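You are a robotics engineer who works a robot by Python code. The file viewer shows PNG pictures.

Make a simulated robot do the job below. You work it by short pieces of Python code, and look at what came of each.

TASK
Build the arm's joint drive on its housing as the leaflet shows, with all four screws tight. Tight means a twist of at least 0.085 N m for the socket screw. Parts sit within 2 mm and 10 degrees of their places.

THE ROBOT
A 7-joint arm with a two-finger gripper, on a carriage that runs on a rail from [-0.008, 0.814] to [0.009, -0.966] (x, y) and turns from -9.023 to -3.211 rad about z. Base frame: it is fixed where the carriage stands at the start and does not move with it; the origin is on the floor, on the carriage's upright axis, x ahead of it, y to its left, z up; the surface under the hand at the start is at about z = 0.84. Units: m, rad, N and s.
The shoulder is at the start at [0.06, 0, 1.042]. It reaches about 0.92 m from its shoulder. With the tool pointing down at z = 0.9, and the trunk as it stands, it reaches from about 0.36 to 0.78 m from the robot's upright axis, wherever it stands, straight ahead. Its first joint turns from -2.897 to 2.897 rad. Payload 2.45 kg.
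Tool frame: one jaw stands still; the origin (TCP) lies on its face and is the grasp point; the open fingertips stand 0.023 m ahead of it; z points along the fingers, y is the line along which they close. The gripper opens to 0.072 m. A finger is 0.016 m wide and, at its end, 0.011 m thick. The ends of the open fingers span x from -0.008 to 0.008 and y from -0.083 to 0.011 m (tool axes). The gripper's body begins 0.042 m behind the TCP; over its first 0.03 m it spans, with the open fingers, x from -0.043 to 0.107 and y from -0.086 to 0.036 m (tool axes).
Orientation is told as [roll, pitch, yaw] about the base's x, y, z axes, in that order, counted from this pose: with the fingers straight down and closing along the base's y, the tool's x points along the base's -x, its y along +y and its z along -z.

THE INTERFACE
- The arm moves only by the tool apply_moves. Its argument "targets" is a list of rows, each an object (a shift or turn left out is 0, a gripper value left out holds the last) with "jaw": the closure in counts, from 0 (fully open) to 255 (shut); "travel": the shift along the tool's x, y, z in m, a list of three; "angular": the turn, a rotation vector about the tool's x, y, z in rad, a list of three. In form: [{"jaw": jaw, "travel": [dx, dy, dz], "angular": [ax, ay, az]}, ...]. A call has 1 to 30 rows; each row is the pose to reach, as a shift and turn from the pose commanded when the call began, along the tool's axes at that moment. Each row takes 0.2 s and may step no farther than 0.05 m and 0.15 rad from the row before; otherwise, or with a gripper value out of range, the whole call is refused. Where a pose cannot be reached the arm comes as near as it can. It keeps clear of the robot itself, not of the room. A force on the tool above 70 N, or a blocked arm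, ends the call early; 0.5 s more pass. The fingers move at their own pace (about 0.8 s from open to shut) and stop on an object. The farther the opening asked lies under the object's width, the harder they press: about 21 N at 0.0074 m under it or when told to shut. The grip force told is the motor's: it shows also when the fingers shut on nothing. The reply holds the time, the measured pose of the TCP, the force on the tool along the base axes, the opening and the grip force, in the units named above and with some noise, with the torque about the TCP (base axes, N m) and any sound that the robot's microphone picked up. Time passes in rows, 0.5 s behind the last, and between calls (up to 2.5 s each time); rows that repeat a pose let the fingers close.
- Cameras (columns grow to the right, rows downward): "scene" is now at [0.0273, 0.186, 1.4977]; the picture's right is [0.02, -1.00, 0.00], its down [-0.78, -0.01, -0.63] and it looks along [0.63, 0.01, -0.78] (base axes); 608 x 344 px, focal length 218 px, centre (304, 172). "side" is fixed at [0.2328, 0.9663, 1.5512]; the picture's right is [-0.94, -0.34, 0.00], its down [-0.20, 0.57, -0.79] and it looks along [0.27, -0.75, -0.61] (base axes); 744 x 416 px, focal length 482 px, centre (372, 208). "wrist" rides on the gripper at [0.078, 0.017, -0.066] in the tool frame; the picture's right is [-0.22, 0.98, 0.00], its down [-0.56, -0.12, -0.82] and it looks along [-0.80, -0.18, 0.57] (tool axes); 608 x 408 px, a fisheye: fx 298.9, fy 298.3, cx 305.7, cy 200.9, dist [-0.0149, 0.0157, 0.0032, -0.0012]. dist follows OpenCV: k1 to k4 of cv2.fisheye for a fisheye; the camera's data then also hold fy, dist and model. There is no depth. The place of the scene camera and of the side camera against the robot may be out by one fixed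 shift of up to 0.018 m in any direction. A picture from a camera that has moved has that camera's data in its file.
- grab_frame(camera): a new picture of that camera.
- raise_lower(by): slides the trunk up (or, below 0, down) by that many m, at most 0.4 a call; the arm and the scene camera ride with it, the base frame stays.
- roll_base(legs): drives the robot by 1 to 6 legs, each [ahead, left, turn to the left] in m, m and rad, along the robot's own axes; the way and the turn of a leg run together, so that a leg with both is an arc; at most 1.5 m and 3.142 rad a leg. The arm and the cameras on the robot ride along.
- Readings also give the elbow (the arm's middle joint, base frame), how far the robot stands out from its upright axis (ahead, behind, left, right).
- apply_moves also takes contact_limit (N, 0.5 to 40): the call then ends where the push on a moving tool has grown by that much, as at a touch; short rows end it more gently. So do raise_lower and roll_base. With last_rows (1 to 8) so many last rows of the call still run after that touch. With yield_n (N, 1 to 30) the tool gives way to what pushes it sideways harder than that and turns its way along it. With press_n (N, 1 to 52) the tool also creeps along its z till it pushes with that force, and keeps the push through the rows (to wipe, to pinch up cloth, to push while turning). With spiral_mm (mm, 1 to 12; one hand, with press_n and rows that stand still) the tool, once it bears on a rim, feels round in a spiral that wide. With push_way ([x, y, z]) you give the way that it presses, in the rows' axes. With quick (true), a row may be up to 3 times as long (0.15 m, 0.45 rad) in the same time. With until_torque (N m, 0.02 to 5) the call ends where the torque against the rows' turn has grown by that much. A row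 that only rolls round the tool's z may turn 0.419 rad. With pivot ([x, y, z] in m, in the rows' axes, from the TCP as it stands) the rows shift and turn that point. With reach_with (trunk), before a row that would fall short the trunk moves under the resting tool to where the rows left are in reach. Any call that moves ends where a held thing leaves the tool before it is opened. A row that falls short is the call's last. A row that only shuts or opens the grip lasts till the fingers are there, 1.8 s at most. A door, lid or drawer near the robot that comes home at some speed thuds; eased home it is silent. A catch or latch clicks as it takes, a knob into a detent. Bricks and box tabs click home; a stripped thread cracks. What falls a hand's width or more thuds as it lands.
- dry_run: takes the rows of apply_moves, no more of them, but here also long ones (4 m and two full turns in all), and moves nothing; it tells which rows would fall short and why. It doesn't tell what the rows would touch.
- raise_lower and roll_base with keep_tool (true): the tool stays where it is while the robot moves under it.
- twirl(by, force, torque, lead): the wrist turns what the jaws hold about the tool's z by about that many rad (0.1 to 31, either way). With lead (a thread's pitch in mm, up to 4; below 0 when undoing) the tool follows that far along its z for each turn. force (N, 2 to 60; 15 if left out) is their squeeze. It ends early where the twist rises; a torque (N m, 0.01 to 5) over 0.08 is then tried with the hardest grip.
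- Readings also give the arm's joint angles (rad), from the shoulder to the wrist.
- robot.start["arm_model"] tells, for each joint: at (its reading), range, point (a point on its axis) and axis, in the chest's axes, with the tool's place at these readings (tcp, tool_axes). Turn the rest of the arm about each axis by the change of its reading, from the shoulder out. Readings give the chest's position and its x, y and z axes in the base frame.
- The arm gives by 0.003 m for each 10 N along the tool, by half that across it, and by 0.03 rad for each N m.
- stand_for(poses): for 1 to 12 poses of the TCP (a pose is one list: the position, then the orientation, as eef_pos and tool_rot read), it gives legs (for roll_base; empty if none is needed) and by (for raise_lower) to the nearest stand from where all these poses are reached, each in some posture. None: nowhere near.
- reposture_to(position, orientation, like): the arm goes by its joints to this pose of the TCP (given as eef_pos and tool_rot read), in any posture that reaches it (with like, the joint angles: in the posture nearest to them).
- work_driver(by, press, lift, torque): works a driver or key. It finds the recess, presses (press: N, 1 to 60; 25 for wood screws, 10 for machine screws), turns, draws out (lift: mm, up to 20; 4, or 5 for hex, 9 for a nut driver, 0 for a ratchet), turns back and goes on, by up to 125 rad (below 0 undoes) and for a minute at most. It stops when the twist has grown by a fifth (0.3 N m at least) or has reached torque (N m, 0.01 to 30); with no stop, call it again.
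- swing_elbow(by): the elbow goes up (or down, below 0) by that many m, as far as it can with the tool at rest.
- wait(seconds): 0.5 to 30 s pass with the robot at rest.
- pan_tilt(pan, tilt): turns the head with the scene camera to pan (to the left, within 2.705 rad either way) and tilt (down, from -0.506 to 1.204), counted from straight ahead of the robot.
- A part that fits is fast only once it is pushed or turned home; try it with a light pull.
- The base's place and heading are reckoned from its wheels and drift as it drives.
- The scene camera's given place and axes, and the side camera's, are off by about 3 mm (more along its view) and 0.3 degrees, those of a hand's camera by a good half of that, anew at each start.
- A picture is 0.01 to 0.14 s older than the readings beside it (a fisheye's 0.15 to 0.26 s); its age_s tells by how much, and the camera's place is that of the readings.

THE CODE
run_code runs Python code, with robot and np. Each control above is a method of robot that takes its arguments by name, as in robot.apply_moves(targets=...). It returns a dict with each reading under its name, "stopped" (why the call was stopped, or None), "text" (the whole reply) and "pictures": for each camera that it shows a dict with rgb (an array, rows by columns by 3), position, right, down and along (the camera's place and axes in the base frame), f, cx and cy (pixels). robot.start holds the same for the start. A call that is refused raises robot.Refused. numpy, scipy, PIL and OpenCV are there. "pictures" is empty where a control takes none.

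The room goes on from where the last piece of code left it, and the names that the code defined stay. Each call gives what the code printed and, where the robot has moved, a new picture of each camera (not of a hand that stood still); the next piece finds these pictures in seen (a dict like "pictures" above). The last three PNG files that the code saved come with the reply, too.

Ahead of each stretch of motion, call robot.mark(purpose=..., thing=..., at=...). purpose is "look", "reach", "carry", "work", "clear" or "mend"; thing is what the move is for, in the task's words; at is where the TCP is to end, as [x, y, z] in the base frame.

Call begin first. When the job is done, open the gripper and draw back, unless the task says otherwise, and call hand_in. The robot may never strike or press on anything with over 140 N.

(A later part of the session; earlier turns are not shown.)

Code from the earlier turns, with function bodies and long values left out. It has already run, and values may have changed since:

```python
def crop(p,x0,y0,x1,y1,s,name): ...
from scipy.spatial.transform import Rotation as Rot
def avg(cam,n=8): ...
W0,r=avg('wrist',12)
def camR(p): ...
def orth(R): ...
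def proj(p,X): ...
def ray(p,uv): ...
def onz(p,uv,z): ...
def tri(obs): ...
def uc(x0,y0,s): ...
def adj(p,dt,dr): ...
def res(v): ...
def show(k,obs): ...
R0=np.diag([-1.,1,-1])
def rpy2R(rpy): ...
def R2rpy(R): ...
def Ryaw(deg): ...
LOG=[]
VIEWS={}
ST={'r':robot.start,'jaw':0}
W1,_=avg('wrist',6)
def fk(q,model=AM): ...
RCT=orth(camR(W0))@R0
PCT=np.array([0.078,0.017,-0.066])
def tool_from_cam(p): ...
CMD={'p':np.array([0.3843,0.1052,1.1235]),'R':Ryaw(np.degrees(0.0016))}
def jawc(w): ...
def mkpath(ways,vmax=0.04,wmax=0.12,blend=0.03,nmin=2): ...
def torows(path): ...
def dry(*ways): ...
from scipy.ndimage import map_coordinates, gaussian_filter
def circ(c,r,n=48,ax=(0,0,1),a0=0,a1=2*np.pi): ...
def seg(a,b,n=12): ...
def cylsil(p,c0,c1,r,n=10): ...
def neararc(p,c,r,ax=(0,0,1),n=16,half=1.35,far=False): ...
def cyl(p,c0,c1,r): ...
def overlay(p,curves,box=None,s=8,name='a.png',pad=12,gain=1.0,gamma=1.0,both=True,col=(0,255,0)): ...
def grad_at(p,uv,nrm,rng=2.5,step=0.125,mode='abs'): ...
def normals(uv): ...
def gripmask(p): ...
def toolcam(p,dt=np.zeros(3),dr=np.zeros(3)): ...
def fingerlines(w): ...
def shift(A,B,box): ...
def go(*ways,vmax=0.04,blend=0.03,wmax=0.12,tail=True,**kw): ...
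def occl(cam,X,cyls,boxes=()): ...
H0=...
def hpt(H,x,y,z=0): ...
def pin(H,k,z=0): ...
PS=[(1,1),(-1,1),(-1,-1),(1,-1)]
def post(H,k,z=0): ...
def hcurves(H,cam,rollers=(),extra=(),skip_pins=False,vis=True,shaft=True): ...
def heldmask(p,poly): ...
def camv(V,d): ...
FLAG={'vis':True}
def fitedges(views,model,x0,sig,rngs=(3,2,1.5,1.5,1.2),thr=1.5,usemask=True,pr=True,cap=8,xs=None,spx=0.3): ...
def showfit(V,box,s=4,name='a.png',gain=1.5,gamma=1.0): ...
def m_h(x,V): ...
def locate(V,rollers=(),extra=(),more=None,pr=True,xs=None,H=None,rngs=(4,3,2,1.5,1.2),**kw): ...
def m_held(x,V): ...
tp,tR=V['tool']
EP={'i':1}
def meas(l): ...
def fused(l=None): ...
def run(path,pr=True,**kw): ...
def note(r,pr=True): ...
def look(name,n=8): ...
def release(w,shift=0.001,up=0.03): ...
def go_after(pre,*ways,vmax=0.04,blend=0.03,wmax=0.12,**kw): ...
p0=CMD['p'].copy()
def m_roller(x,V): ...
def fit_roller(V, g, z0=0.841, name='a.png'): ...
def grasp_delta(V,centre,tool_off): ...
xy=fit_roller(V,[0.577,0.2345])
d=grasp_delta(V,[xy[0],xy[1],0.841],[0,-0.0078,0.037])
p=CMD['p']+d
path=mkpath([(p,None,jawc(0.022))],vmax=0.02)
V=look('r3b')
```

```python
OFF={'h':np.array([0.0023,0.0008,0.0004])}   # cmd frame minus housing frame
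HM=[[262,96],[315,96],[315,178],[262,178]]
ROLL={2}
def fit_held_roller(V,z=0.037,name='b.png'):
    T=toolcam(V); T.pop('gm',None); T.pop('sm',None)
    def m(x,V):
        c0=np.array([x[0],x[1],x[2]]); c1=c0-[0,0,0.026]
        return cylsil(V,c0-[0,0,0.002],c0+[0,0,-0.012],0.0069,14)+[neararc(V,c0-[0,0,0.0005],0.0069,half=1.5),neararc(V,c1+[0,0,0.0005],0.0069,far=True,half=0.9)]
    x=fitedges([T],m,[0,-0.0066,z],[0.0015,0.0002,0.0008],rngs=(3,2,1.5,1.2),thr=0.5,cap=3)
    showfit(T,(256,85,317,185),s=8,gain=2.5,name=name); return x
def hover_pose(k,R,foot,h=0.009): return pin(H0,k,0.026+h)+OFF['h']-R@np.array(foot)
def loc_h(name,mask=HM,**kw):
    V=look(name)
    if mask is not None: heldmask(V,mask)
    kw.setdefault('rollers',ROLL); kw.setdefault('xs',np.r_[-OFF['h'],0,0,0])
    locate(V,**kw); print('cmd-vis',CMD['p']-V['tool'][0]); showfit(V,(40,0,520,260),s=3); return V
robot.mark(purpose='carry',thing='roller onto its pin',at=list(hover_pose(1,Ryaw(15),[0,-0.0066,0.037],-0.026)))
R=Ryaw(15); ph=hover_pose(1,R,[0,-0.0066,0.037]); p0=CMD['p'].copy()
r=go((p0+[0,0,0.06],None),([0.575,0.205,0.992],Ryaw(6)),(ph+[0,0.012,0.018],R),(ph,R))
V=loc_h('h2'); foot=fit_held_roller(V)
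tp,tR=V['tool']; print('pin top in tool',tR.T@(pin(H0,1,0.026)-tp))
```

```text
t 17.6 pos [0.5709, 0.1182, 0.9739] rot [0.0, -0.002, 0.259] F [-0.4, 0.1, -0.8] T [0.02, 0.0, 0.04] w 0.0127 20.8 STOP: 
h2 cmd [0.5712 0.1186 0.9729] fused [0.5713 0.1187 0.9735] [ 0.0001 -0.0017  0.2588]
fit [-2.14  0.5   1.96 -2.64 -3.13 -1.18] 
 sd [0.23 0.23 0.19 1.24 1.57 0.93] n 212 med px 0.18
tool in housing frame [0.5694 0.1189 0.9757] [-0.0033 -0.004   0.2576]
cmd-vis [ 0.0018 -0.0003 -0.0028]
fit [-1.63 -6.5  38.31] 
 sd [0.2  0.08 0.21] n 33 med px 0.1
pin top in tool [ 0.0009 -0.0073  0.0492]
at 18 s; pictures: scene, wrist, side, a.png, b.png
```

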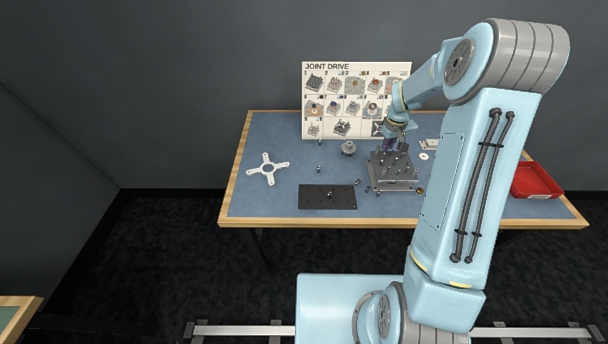

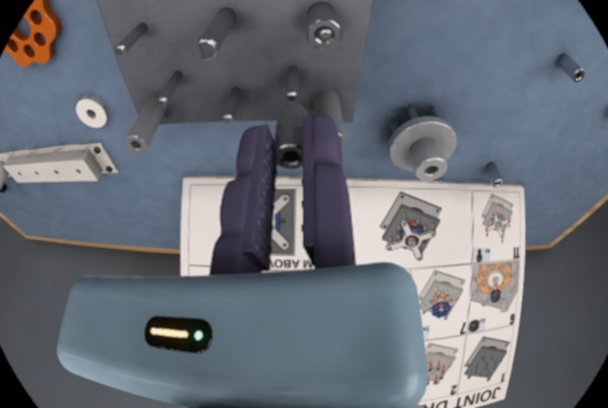

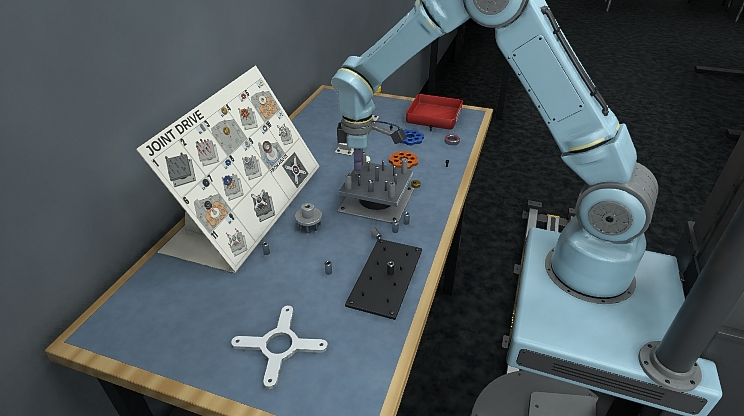

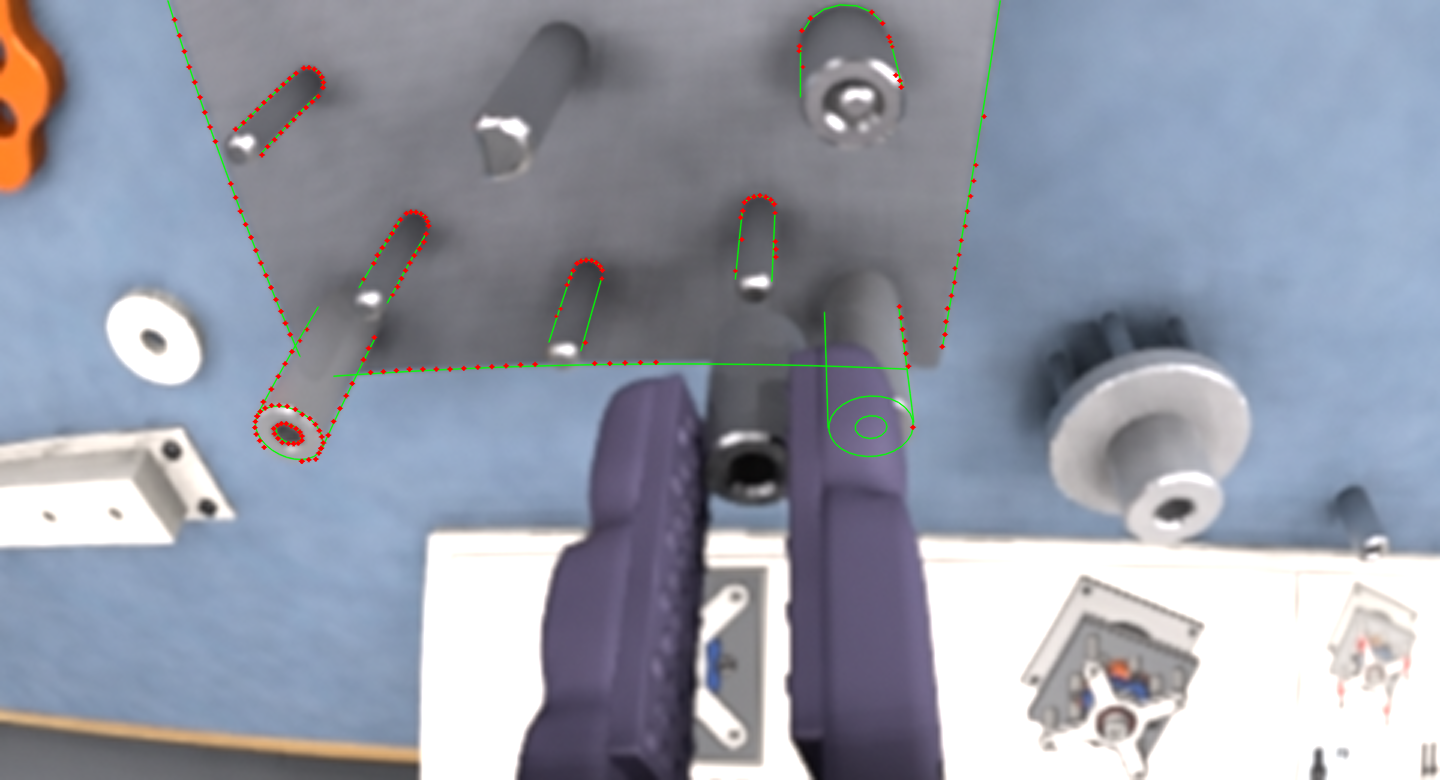

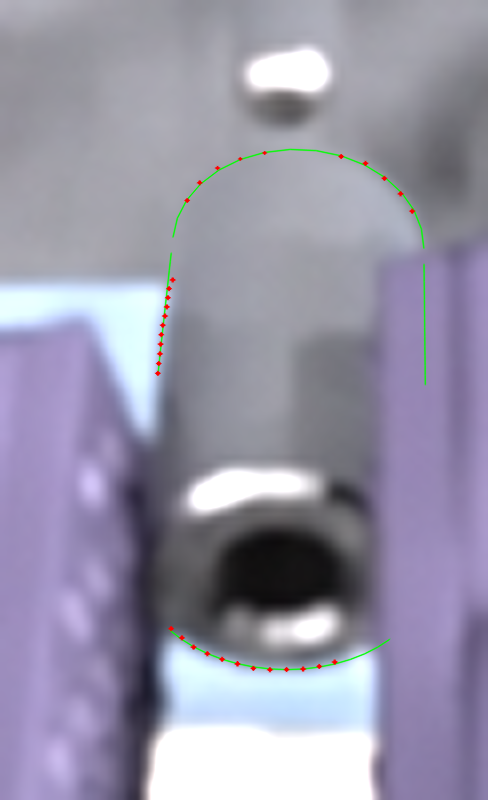

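```python
def settle(s=0.5):
    c=LOG[-1].get('cmd'); r=note(robot.wait(seconds=s)); LOG[-1]['cmd']=c
    LOG[-1]['cam']=tool_from_cam(robot.grab_frame(camera='wrist')['pictures']['wrist']); return r
settle()
Vo=V; V=loc_h('h2b'); print('shift',shift(Vo,V,(100,10,350,100)))
tp,tR=V['tool']; print('pin top in tool',tR.T@(pin(H0,1,0.026)-tp))
for l in LOG[-3:]: print(l['joint angles'],fk(l['joint angles'])[0])
```

```text
t 18.1 pos [0.5709, 0.1183, 0.974] rot [0.0, -0.002, 0.259] F [-0.6, 1.1, -0.7] T [-0.01, 0.01, 0.0] w 0.0127 21.3 STOP: 
   | mean force: [0.13, -0.05, -0.63]
h2b cmd [0.5712 0.1186 0.9729] fused [0.5714 0.1187 0.9733] [-0.0004 -0.0022  0.2587]
fit [-2.76 -0.34  0.34 -2.87 -3.94 -1.92] 
 sd [0.2  0.22 0.18 1.21 1.44 0.84] n 231 med px 0.19
tool in housing frame [0.5689 0.118  0.9739] [-0.0042 -0.0053  0.2568]
cmd-vis [ 0.0023  0.0007 -0.001 ]
shift [1.649  2.5549]
pin top in tool [ 0.0002 -0.0065  0.0475]
[-0.073, 0.763, 0.019, 1.791, -0.201, 0.686, -0.065] [ 0.5772  0.0447 -0.1632]
[0.211, 0.602, 0.084, 1.749, -0.311, 0.925, -0.6] [ 0.5726 -0.0785 -0.0688]
[0.211, 0.602, 0.084, 1.749, -0.311, 0.923, -0.599] [ 0.5729 -0.0786 -0.0688]
at 18 s; pictures: scene, wrist, side, a.png
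```

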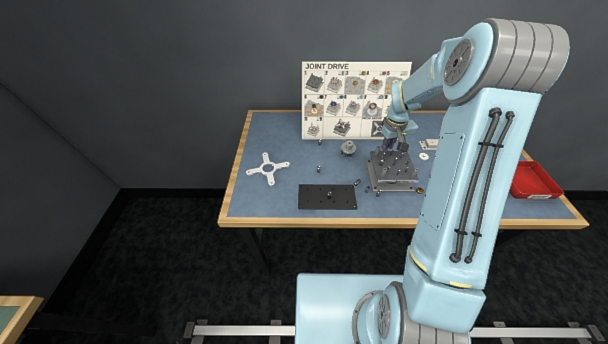

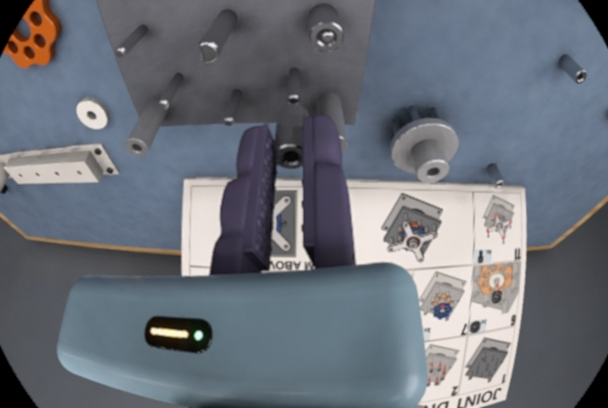

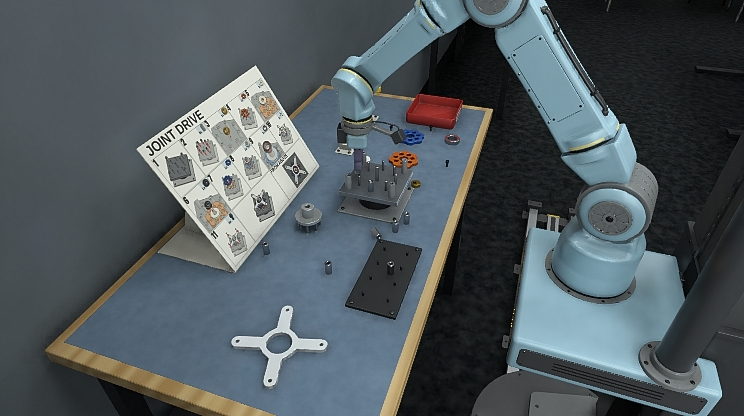

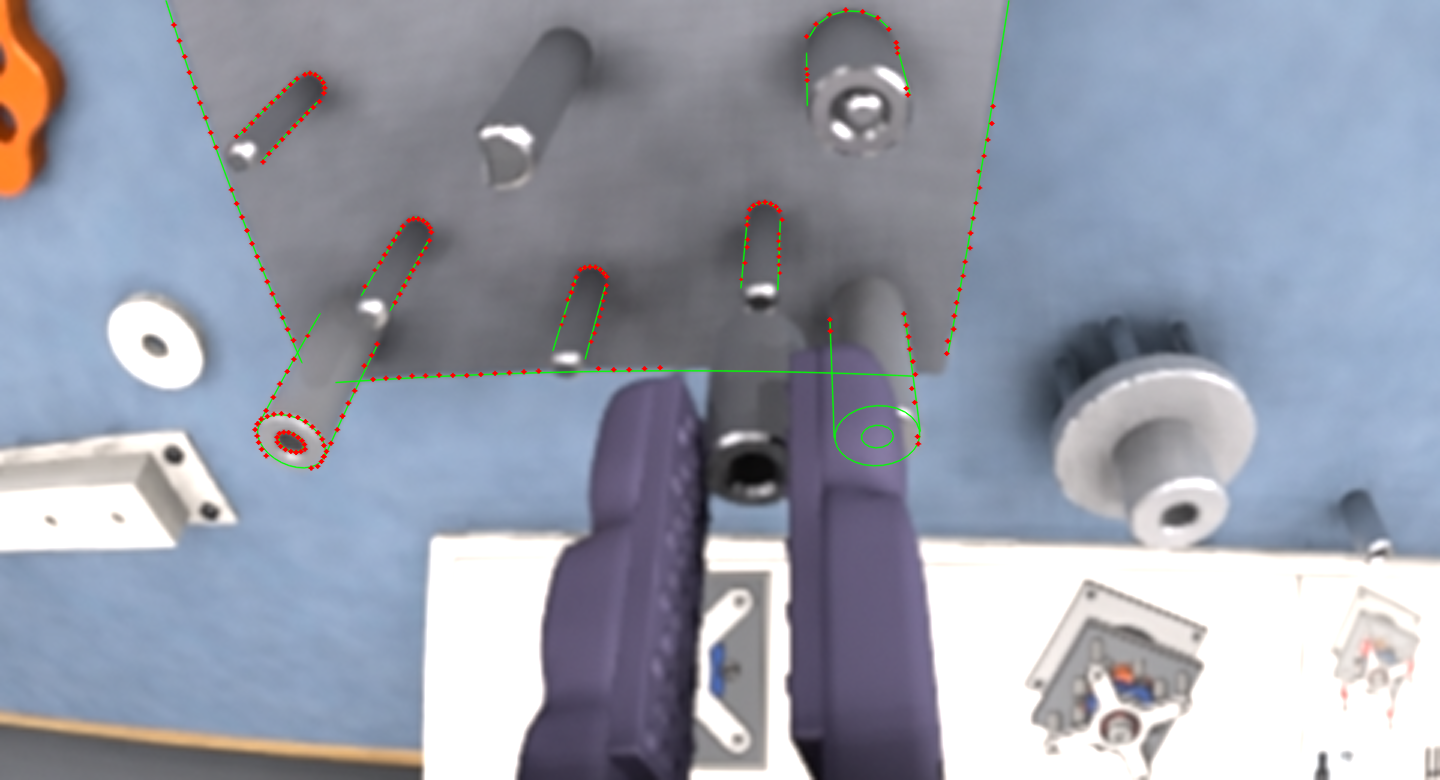

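```python
TAIL=(0.3,0.06,0.01,0.0)
def tailed(path,start):
    (pa,Ra,ja),(pb,Rb,jb)=(path[-2] if len(path)>1 else start),path[-1]; dq=Rot.from_matrix(Rb.T@Ra).as_rotvec()
    return path[:-1]+[(pb+(pa-pb)*f,Rb@Rot.from_rotvec(dq*f).as_matrix(),jb) for f in TAIL]
def go(*ways,vmax=0.04,blend=0.03,wmax=0.12,tail=True,pre=(),post=(),**kw):
    keep=(CMD['p'].copy(),CMD['R'].copy(),ST['jaw']); start=keep
    if len(pre): start=pre[-1]; CMD['p'],CMD['R'],ST['jaw']=start[0].copy(),start[1].copy(),start[2]
    path=mkpath(ways,vmax=vmax,blend=blend,wmax=wmax); CMD['p'],CMD['R'],ST['jaw']=keep
    if tail: path=tailed(path,start)
    return run(list(pre)+path+[(path[-1][0],path[-1][1],j) for j in post],**kw)
def insert(V,target,foot,depth,limit=6,over=0.0025,step=0.005,dR=None):
    """target: point of first contact (housing frame); foot: point of the part in the tool frame"""
    tp,tR=V['tool']; d=np.array(target)-(tp+tR@np.array(foot)); gap=-d[2]; d[2]=0; print('shift',d,'gap',gap)
    assert np.linalg.norm(d)<0.006 and gap>0.002
    p0=CMD['p'].copy(); R=CMD['R'] if dR is None else dR@CMD['R']; j=ST['jaw']
    zs=list(np.arange(gap*0.7+step,gap+depth-0.002,step))+[gap+depth-0.001,gap+depth+over]
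    path=[(p0+d*0.7-[0,0,gap*0.3],R,j),(p0+d-[0,0,gap*0.7],R,j)]+[(p0+d-[0,0,z],R,j) for z in zs]
    z0=fused()[2]; r=run(path,contact_limit=limit); went=z0-fused()[2]; print('went',round(went*1000,1),'of',round((gap+depth)*1000,1))
    return went-(gap+depth)
e=insert(V,pin(H0,1,0.026),foot,0.026)
V=loc_h('i2'); tp,tR=V['tool']; print('pin foot in tool',tR.T@(pin(H0,1,0)-tp))
```

```text
shift [-0.0018 -0.0005  0.    ] gap 0.009173094610194
t 20.6 pos [0.5683, 0.1179, 0.9393] rot [0.001, 0.0, 0.257] F [-2.6, -0.2, -0.6] T [0.0, 0.02, 0.03] w 0.0127 20.6 STOP: stopped in row 9: the force on the tool changed by as much as was asked; the commanded pose now lies on the row's line, as far along as the tool got
went 34.2 of 35.2
i2 cmd [0.5694 0.1181 0.9393] fused [0.5692 0.1183 0.9393] [0.0003 0.0006 0.2569]
fit [-2.34 -0.57  1.08 -2.34  3.37 -2.22] 
 sd [0.12 0.16 0.13 1.07 1.13 0.74] n 195 med px 0.22
tool in housing frame [0.5666 0.1174 0.9401] [-0.0012  0.0044  0.2547]
cmd-vis [ 0.0028  0.0007 -0.0008]
pin foot in tool [-0.0025 -0.0067  0.0396]
at 21 s; pictures: scene, wrist, side, a.png
```

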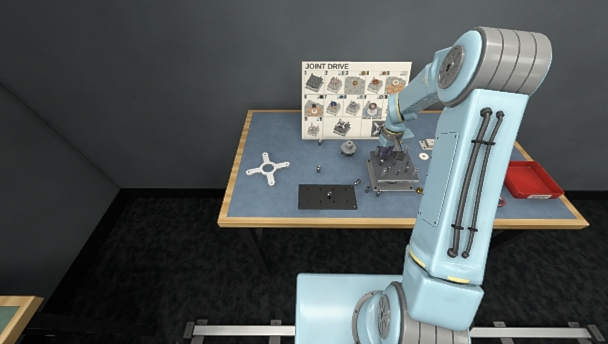

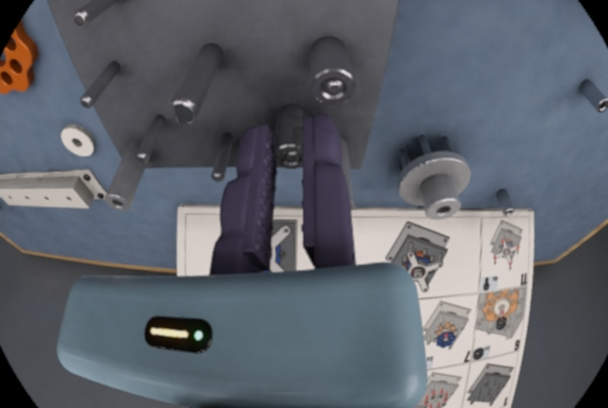

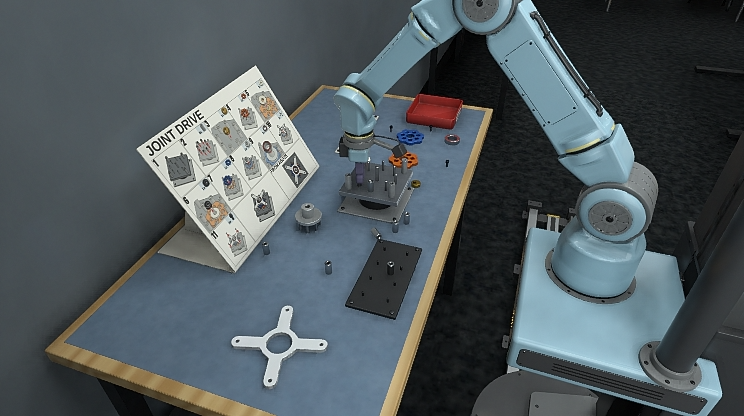

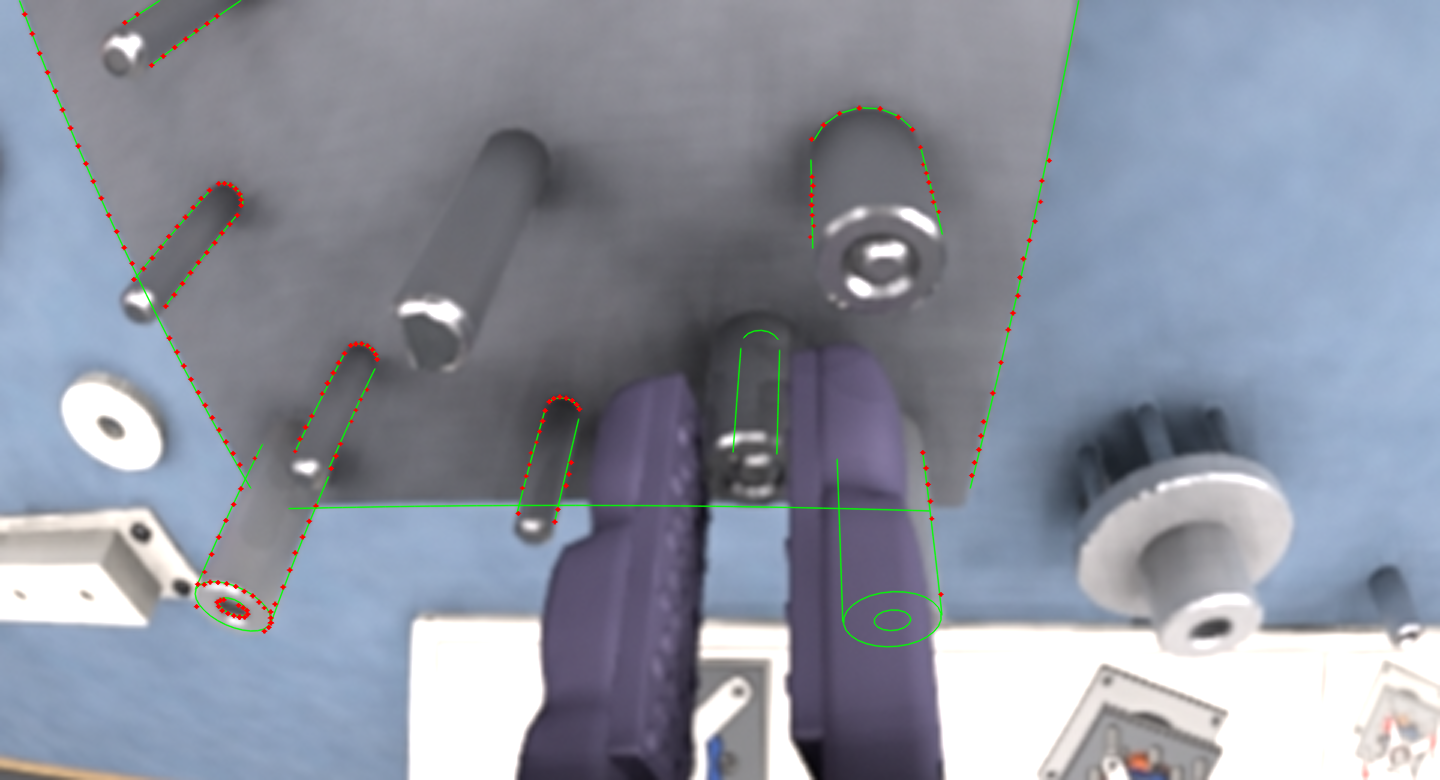

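```python
ROLL={1,2}
def leave(w=0.024,thing='roller on its pin'):
    robot.mark(purpose='clear',thing=thing,at=list(CMD['p']+[0,0,0.04]))
    return run(release(w))
leave()
robot.mark(purpose='reach',thing='third roller',at=[0.551,0.350,0.878])
p0=CMD['p'].copy()
r=go((p0+[0,0,0.05],None),([0.56,0.2,0.985],Ryaw(8)),([0.551,0.32,0.95],R0),([0.551,0.350,0.915],R0))
V=look('r2a')
xy=fit_roller(V,[0.551,0.3425])
d=grasp_delta(V,[xy[0],xy[1],0.841],[0,-0.0078,0.0365]); print(d)
crop(V,0,100,200,300,5,'b.png')
```

```text
t 21.5 pos [0.5689, 0.1178, 0.9384] rot [0.001, 0.0, 0.257] F [-0.2, 2.1, 0.4] T [0.04, 0.0, 0.01] w 0.024 0.0 STOP: 
t 24.3 pos [0.5504, 0.35, 0.915] rot [-0.001, 0.003, 0.001] F [0.1, 1.0, 0.6] T [-0.02, 0.01, -0.01] w 0.024 0.0 STOP: 
r2a cmd [0.551 0.35  0.915] fused [0.5506 0.3502 0.9149] [0.     0.0028 0.0017]
bore [0.5516 0.3447 0.867 ]
fit [552.69 344.42 841.     6.88  26.02] 
 sd [0.07 0.04 0.05 0.03 0.09] n 45 med px 0.17
[ 0.0021  0.002  -0.0374]
at 24 s; pictures: scene, wrist, side, a.png, b.png
```

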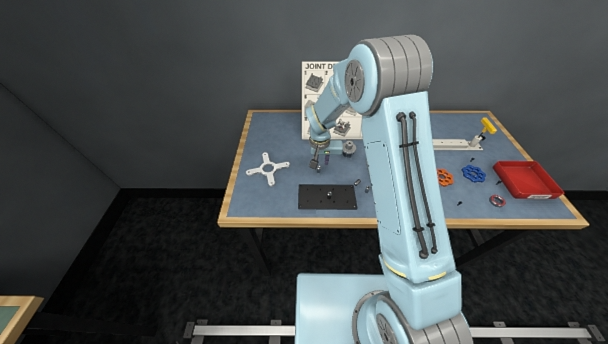

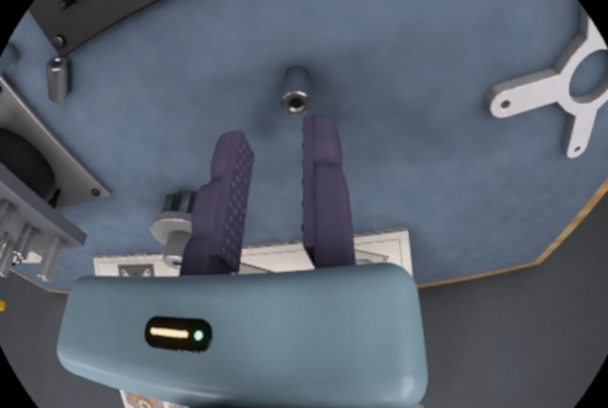

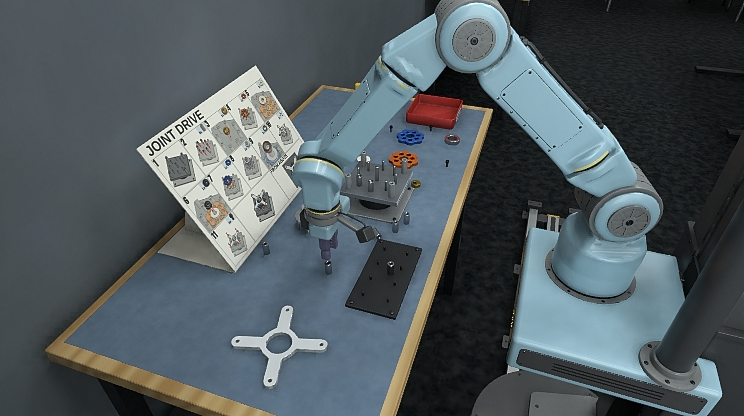

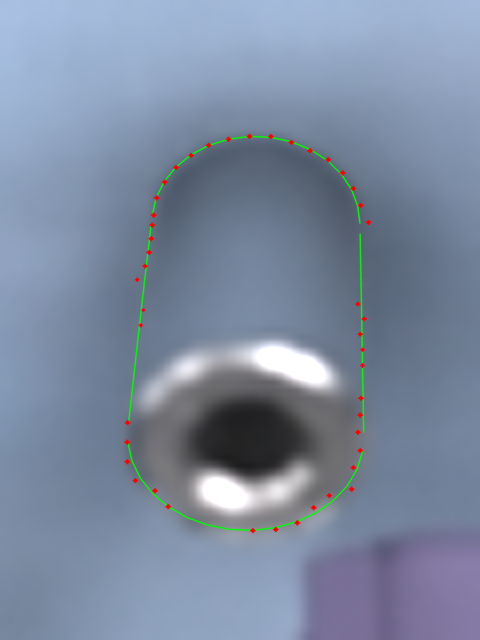

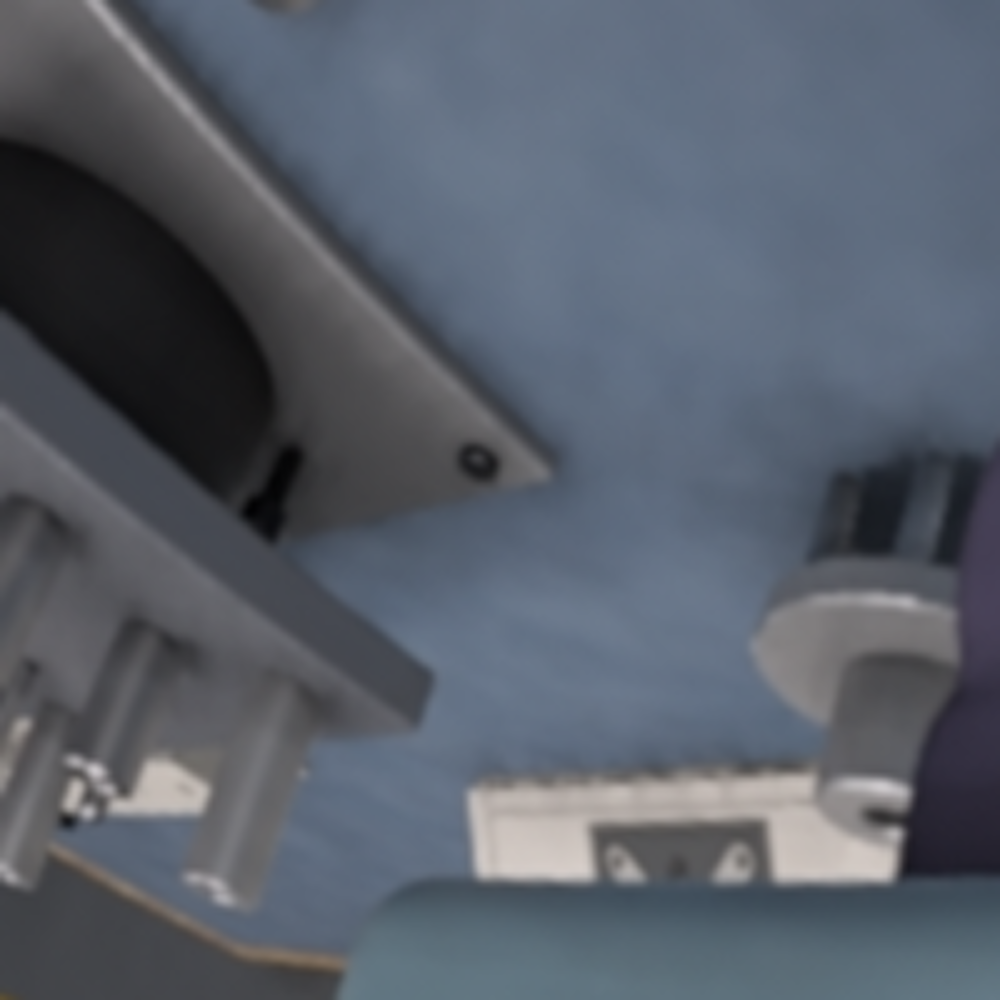

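```python
def grasp(d,w=0.022,vmax=0.02,jaw=255,**kw):
    p=CMD['p']+d; lat=np.array([d[0],d[1],0.]); 
    ways=[(CMD['p']+lat+[0,0,d[2]*0.45],None,jawc(w)),(p,None,jawc(w))]
    path=mkpath(ways,vmax=vmax,blend=0.008)
    return run(path+[(p,CMD['R'],jawc(w)),(p,CMD['R'],jaw)],**kw)
r=grasp(d); V=look('r2b'); zf=V['fp'][0][2]-0.841
crop(V,420,40,608,220,6,'c.png')
# housing model with chamfered plate edge
H0['ch']=0.001
def hcurves(H,cam,rollers=(),extra=(),skip_pins=False,vis=True,pinfoot=True,plate=True):
    cy_=[]; items=[]
    for k in range(4):
        b_=post(H,k); t_=post(H,k,H['hpost']); cy_.append((b_[0],b_[1],b_[2],t_[2],H['rpost']))
        items+=[(len(cy_)-1,c) for c in cylsil(cam,b_+[0,0,0.004],t_-[0,0,0.001],H['rpost'],10)+[neararc(cam,t_-[0,0,0.0003],H['rpost']-0.0001,far=True,half=1.6,n=14),neararc(cam,t_-[0,0,0.0003],H['rpost']-0.0001,half=1.4,n=14),neararc(cam,t_,H['rhole'],half=1.5,n=9)]]
    for k in range(8):
        b_=pin(H,k); rr=0.0069 if k in rollers else H['rpin']; hh=0.026; cy_.append((b_[0],b_[1],b_[2],b_[2]+hh,rr))
        if not skip_pins: items+=[(len(cy_)-1,c) for c in cylsil(cam,b_+[0,0,0.001],b_+[0,0,hh-0.003],rr,10)+([neararc(cam,b_+[0,0,0.0004*(k in rollers)],rr,n=7,half=1.1)] if pinfoot else [])]
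    b_=hpt(H,0,0); cy_.append((b_[0],b_[1],b_[2],b_[2]+0.038,0.005))
    h=H['half']; c=H['ch']
    for k in range(4 if plate else 0):
        a_,b_=np.array(PS[k]),np.array(PS[(k+1)%4]); n_=(a_+b_)/2
        e=cam['position']-hpt(H,*(n_*h)); un=e[:2]@(hpt(H,*n_)-hpt(H,0,0))[:2]
        if un<0:
            ang=np.arctan2(-un,e[2]); hh=h-c+c*np.cos(ang); zz=-c+c*np.sin(ang)
            items.append((-1,seg(hpt(H,*(a_*hh),zz),hpt(H,*(b_*hh),zz),44)[2:-2]))
    out=[]
    for own,c in items:
        if not vis: out.append(c); continue
        cl=[(q[0],q[1],q[2],q[3]+0.0012,q[4]+0.0012) for i,q in enumerate(cy_) if i!=own]+list(extra)
        out.append((c,'abs',occl(cam,c,cl)))
    return out
H0['rhole']=0.0033
R=Ryaw(-15); robot.mark(purpose='carry',thing='roller onto its pin',at=list(hover_pose(7,R,[0,-0.0066,zf],-0.026)))
ph=hover_pose(7,R,[0,-0.0066,zf]); p0=CMD['p'].copy()
r=go((p0+[0,0,0.05],None),([0.553,0.26,0.992],Ryaw(-3)),(ph+[0,0.025,0.02],R),(ph,R))
V=loc_h('h3'); foot=fit_held_roller(V,zf)
tp,tR=V['tool']; print('pin top in tool',tR.T@(pin(H0,7,0.026)-tp),zf)
```

```text
t 26.4 pos [0.5544, 0.3508, 0.875] rot [-0.001, 0.003, 0.001] F [0.4, -0.9, -0.9] T [0.01, 0.01, 0.02] w 0.0133 20.5 STOP: 
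   | mean force: [0.13, -0.33, 0.1]
r2b cmd [0.5531 0.352  0.8776] fused [0.5541 0.3514 0.8762] [0.0004 0.003  0.0016]
t 29.6 pos [0.5744, 0.053, 0.9699] rot [0.0, -0.002, -0.261] F [0.2, 1.5, 0.2] T [-0.01, 0.02, 0.01] w 0.0129 20.7 STOP: 
h3 cmd [0.5752 0.0543 0.9711] fused [0.5751 0.0537 0.9704] [-0.0005 -0.0024 -0.2615]
fit [-1.99 -0.7  -1.15  7.04 -6.9   1.25] 
 sd [0.15 0.17 0.09 0.92 1.08 0.66] n 189 med px 0.24
tool in housing frame [0.5736 0.0536 0.9695] [ 0.0081 -0.0073 -0.2603]
cmd-vis [0.0016 0.0007 0.0016]
fit [ 1.63 -6.68 34.72] 
 sd [0.19 0.09 0.2 ] n 32 med px 0.21
pin top in tool [ 0.001  -0.0072  0.0429] 0.0351784403403288
at 30 s; pictures: scene, wrist, side, c.png, a.png, b.png
```

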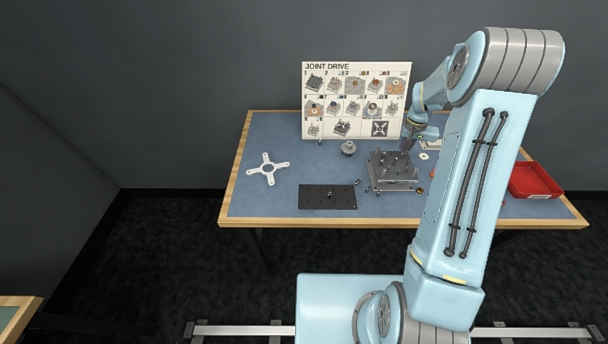

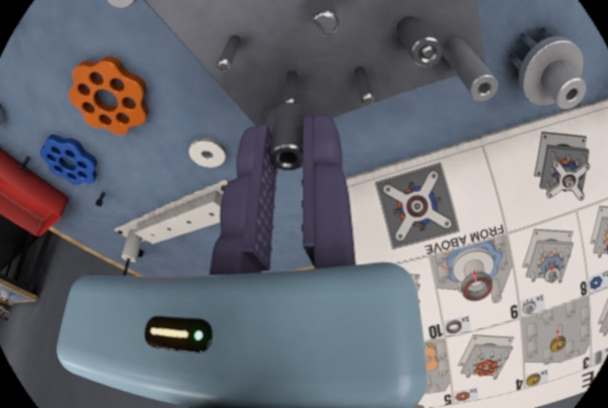

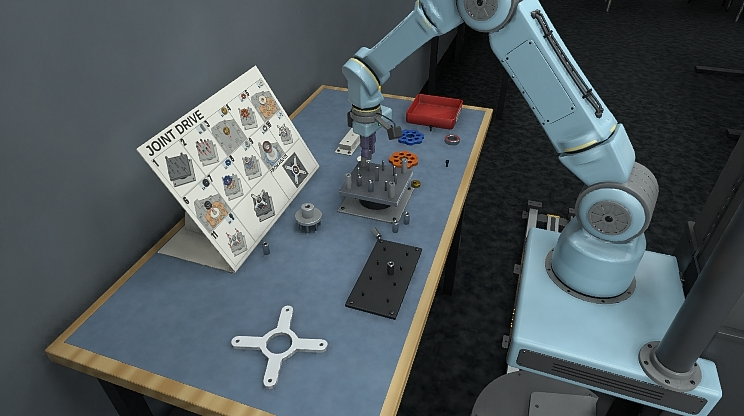

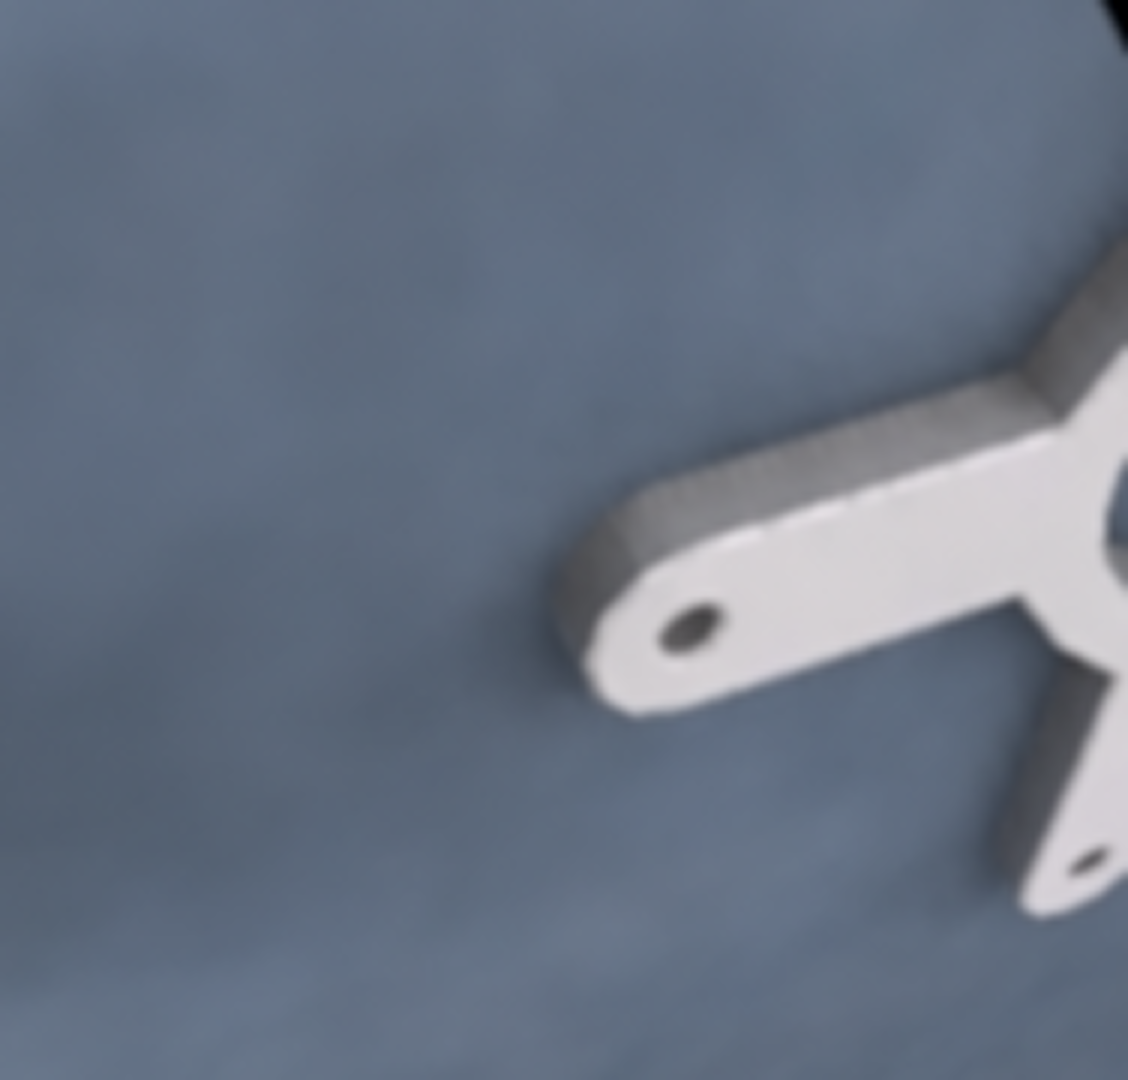

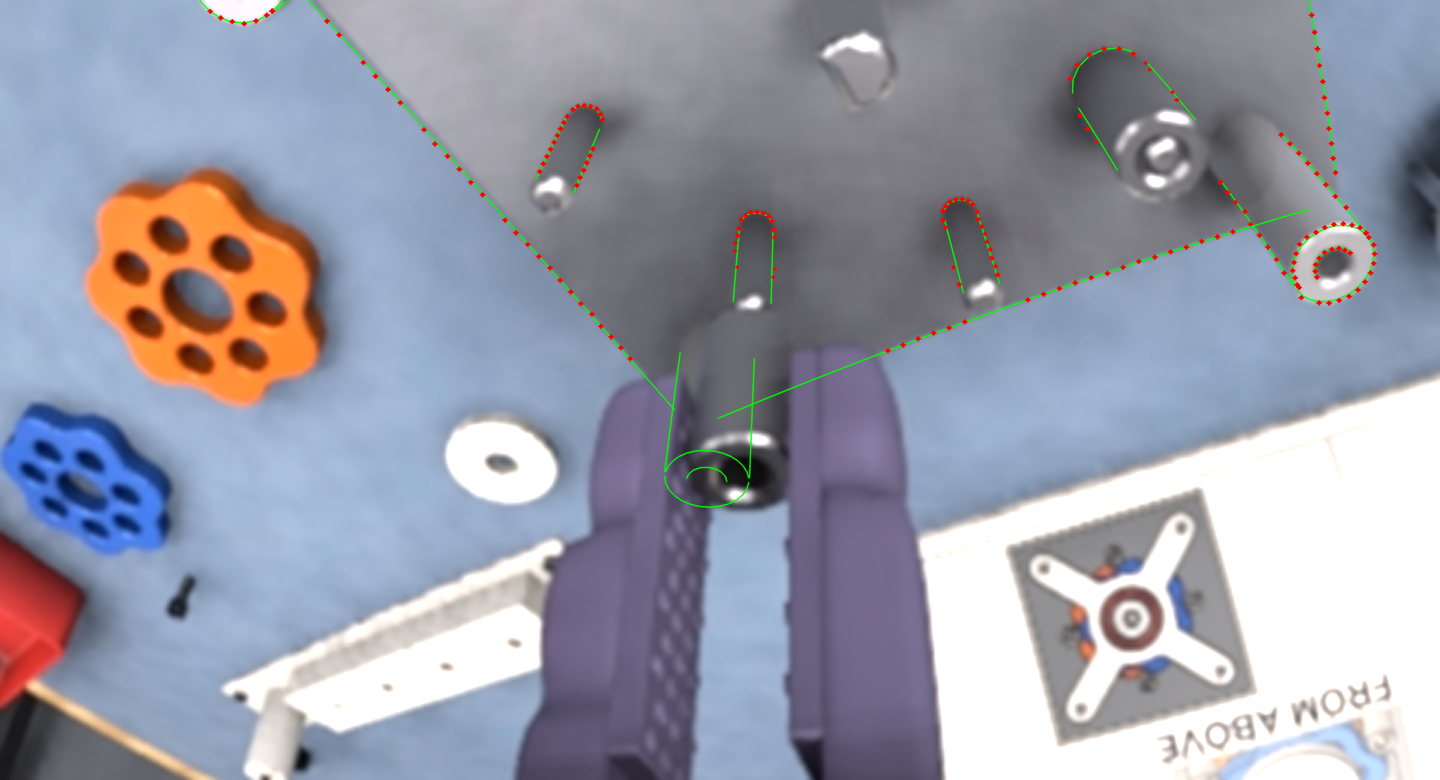

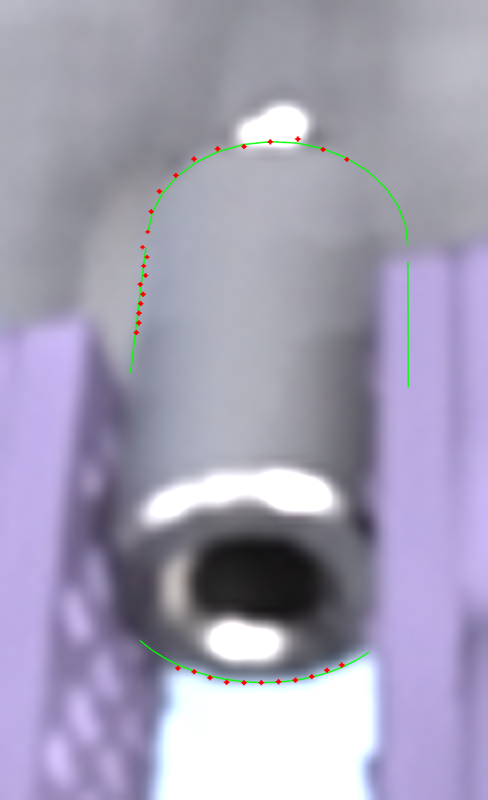

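```python
VIEWS['W0']=W0; VIEWS['W1']=W1
cal=[('W0',set()),('W1',set()),('h1c',set()),('i1',set()),('h2b',{2}),('i2',{2}),('h3',{1,2})]
def camv2(V,d,K):
    q=camv(V,d); q['f']=298.9*(1+K[0]); q['fy']=298.3*(1+K[0]+K[1]); q['cx']=305.7+K[2]; q['cy']=200.9+K[3]; q['dist']=np.array([-0.0149+K[4],0.0157,0.0032,-0.0012]); return q
def calibrate(cal,free,sgf,sgK,xs=None):
    vs=[VIEWS[n] for n,_ in cal]
    for i,(n,ro) in enumerate(cal): VIEWS[n]['idx']=i; VIEWS[n]['ro']=ro
    nf=len(free)
    def m(x,V):
        H=dict(H0); H.update(zip(free,x)); i=nf+5+6*V['idx']; cam=camv2(V,x[i:i+6],x[nf:nf+5])
        return cam,hcurves(H,cam,rollers=V['ro'],vis=FLAG['vis'])
    x0=[H0[k] for k in free]+[0]*5; sg=list(sgf)+list(sgK); st=list(x0)
    for n,_ in cal:
        V=VIEWS[n]; x0+=([0,0.003,0] if n=='W0' else [0,0,0] if n=='W1' else list(-OFF['h'] if 'fp' in V else -OFF['h']*0.5))+[0,0,0]; sg+=[0.0015,0.0015,0.0015,0.004,0.004,0.004]
        if 'loc' in V: st+=list(V['loc']['position']-V['position'])+list(Rot.from_matrix(orth(camR(V['loc'])).T@orth(camR(V))).as_rotvec())
        else: st+=[0.0001,0.0016,-0.0023,0.0059,-0.0017,-0.0003] if n=='W0' else [-0.0007,-0.0018,0.0002,0.0049,-0.0003,0.0017]
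    x=fitedges(vs,m,x0,sg,rngs=(3,2.5,2,1.5,1.2),thr=1.2,cap=6,xs=st if xs is None else xs,pr=False)
    print({k:(round(x[i]*1000,2),round(FLAG['sd'][i]*1000,2)) for i,k in enumerate(free)}); print('K',x[nf:nf+5],FLAG['sd'][nf:nf+5])
    for i,(n,_) in enumerate(cal):
        e=np.concatenate([o[w>0] for VV,ci,uv,nn,o,w in FLAG['info'] if VV is VIEWS[n]]); print(n,np.round(x[nf+5+6*i:nf+11+6*i]*1000,2),'med',round(np.median(np.abs(e)),3))
    return x
fr=['post','rpost','hpost','rhole','rc','rpin','half','ch']; sf=[0.0001,0.0005,0.002,0.0005,0.002,0.0005,0.002,0.001]
xa=calibrate(cal,fr,sf,[1e-6]*5)
xb=calibrate(cal,fr,sf,[0.01,0.005,3,3,0.01])
```

```text
{'post': (np.float64(51.54), np.float64(0.07)), 'rpost': (np.float64(6.99), np.float64(0.02)), 'hpost': (np.float64(36.06), np.float64(0.07)), 'rhole': (np.float64(3.05), np.float64(0.03)), 'rc': (np.float64(45.46), np.float64(0.07)), 'rpin': (np.float64(2.91), np.float64(0.01)), 'half': (np.float64(69.34), np.float64(0.12)), 'ch': (np.float64(2.16), np.float64(0.16))}
K [-0. -0. -0.  0.  0.] [0. 0. 0. 0. 0.]
W0 [ 0.41  2.37 -2.42  3.44 -1.26 -0.38] med 0.196
W1 [-0.49 -2.49 -0.11  6.87  0.07  2.47] med 0.202
h1c [-0.69 -0.34  2.1   2.42 -2.84  0.8 ] med 0.136
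i1 [-1.19  0.68  0.91  3.5  -1.52  0.13] med 0.175
h2b [-2.33 -1.59  0.53  4.86 -0.97 -0.54] med 0.16
i2 [-2.58 -1.15  0.91  3.93 -0.83 -2.76] med 0.167
h3 [-1.19 -0.31 -0.53  6.06 -0.36 -0.85] med 0.176
{'post': (np.float64(51.49), np.float64(0.08)), 'rpost': (np.float64(6.96), np.float64(0.01)), 'hpost': (np.float64(36.3), np.float64(0.08)), 'rhole': (np.float64(3.02), np.float64(0.03)), 'rc': (np.float64(45.5), np.float64(0.07)), 'rpin': (np.float64(2.92), np.float64(0.01)), 'half': (np.float64(69.33), np.float64(0.13)), 'ch': (np.float64(2.09), np.float64(0.17))}
K [-0.0005 -0.0038 -0.883   1.1656  0.0021] [0.0012 0.0006 0.4232 0.497  0.0005]
W0 [ 1.32  1.67 -1.42  2.69 -2.19 -2.17] med 0.195
W1 [ 0.45 -2.73  0.84  4.63 -0.91  0.36] med 0.2
h1c [-0.01 -0.33  3.02  0.44 -1.78 -2.28] med 0.127
i1 [-0.87  0.44  1.72  2.74 -1.2  -1.84] med 0.161
h2b [-1.87 -1.82  1.23  3.99 -2.04 -2.07] med 0.14
i2 [-2.07 -1.16  1.69  2.63 -0.09 -5.6 ] med 0.164
h3 [-0.9  -0.61 -0.02  4.03 -1.46 -2.73] med 0.177
at 30 s; pictures: none, as the robot has not moved
```

```python
H0.update(zip(fr,xa))
RCT0=RCT.copy(); PCT0=PCT.copy()
Q=Rot.from_rotvec([-0.004,-0.001,0]).as_matrix(); tipv=np.array([0,-0.006,0.03])
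RCT=RCT0@Q.T; PCT=tipv-Q@(tipv-PCT0); print(PCT)
def tool_from_cam(p,nominal=None):
    nominal=('age_s' in p and 'fp' not in p) if nominal is None else nominal
    Rc,Pc=(RCT0,PCT0) if nominal else (RCT,PCT)
    R=orth(camR(p)).T@Rc; return p['position']-R@Pc,R
def locate(V,rollers=(),extra=(),more=None,pr=True,xs=None,H=None,rngs=(4,3,2,1.5,1.2),**kw):
    H=H or H0
    def m(x,V):
        cam=camv(V,x); cs=hcurves(H,cam,rollers=rollers,extra=extra,vis=FLAG['vis'],**kw)
        return cam,cs+(more(cam) if more else [])
    x0=np.zeros(6) if xs is None else xs
    x=fitedges([V],m,x0,[0.0015,0.0015,0.0015,0.0015,0.0015,0.0025],rngs=rngs,thr=1.2,cap=6,pr=pr)
    cam=camv(V,x); cam['rgb']=V['rgb']; cam['f32']=V['f32']; V['loc']=cam; V['tool']=tool_from_cam(cam,False)
    if pr: print('tool in housing frame',V['tool'][0],R2rpy(V['tool'][1]))
    return cam
V=loc_h('h3b'); foot=fit_held_roller(V,zf)
tp,tR=V['tool']; print('pin top in tool',tR.T@(pin(H0,7,0.026)-tp))
e=insert(V,pin(H0,7,0.026),foot,0.026)
V=loc_h('i3'); tp,tR=V['tool']; print('pin foot in tool',tR.T@(pin(H0,7,0)-tp))
```

```text
[ 0.0781  0.0166 -0.066 ]
h3b cmd [0.5752 0.0543 0.9711] fused [0.5751 0.0537 0.9704] [-0.0005 -0.0024 -0.2615]
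fit [-1.06  0.09 -0.58  1.99  1.14 -0.88] 
 sd [0.12 0.14 0.08 0.79 0.85 0.55] n 194 med px 0.19
tool in housing frame [0.5739 0.0539 0.9696] [ 0.0012 -0.0008 -0.2624]
cmd-vis [0.0013 0.0004 0.0014]
fit [ 1.68 -6.64 34.68] 
 sd [0.2  0.09 0.21] n 32 med px 0.29
pin top in tool [ 0.001  -0.0073  0.0431]
shift [ 0.0005 -0.0008  0.    ] gap 0.008456122320400494
t 31.1 pos [0.5735, 0.052, 0.9604] rot [0.0, -0.007, -0.26] F [0.3, 1.0, 1.0] T [0.06, -0.05, -0.01] w 0.0129 21.0 STOP: stopped in row 5: the force on the tool changed by as much as was asked; the commanded pose now lies on the row's line, as far along as the tool got
went 8.4 of 34.5
i3 cmd [0.5757 0.0535 0.9616] fused [0.5744 0.052  0.9616] [ 0.0001 -0.0071 -0.26  ]
fit [-1.87  0.11  0.08  1.45 -0.09 -0.19] 
 sd [0.1  0.13 0.07 0.73 0.81 0.54] n 203 med px 0.17
tool in housing frame [0.5726 0.0522 0.9616] [ 0.0015 -0.0069 -0.2602]
cmd-vis [ 0.0031  0.0013 -0.    ]
pin foot in tool [ 0.0005 -0.0053  0.0611]
at 31 s; pictures: scene, wrist, side, b.png, a.png
```

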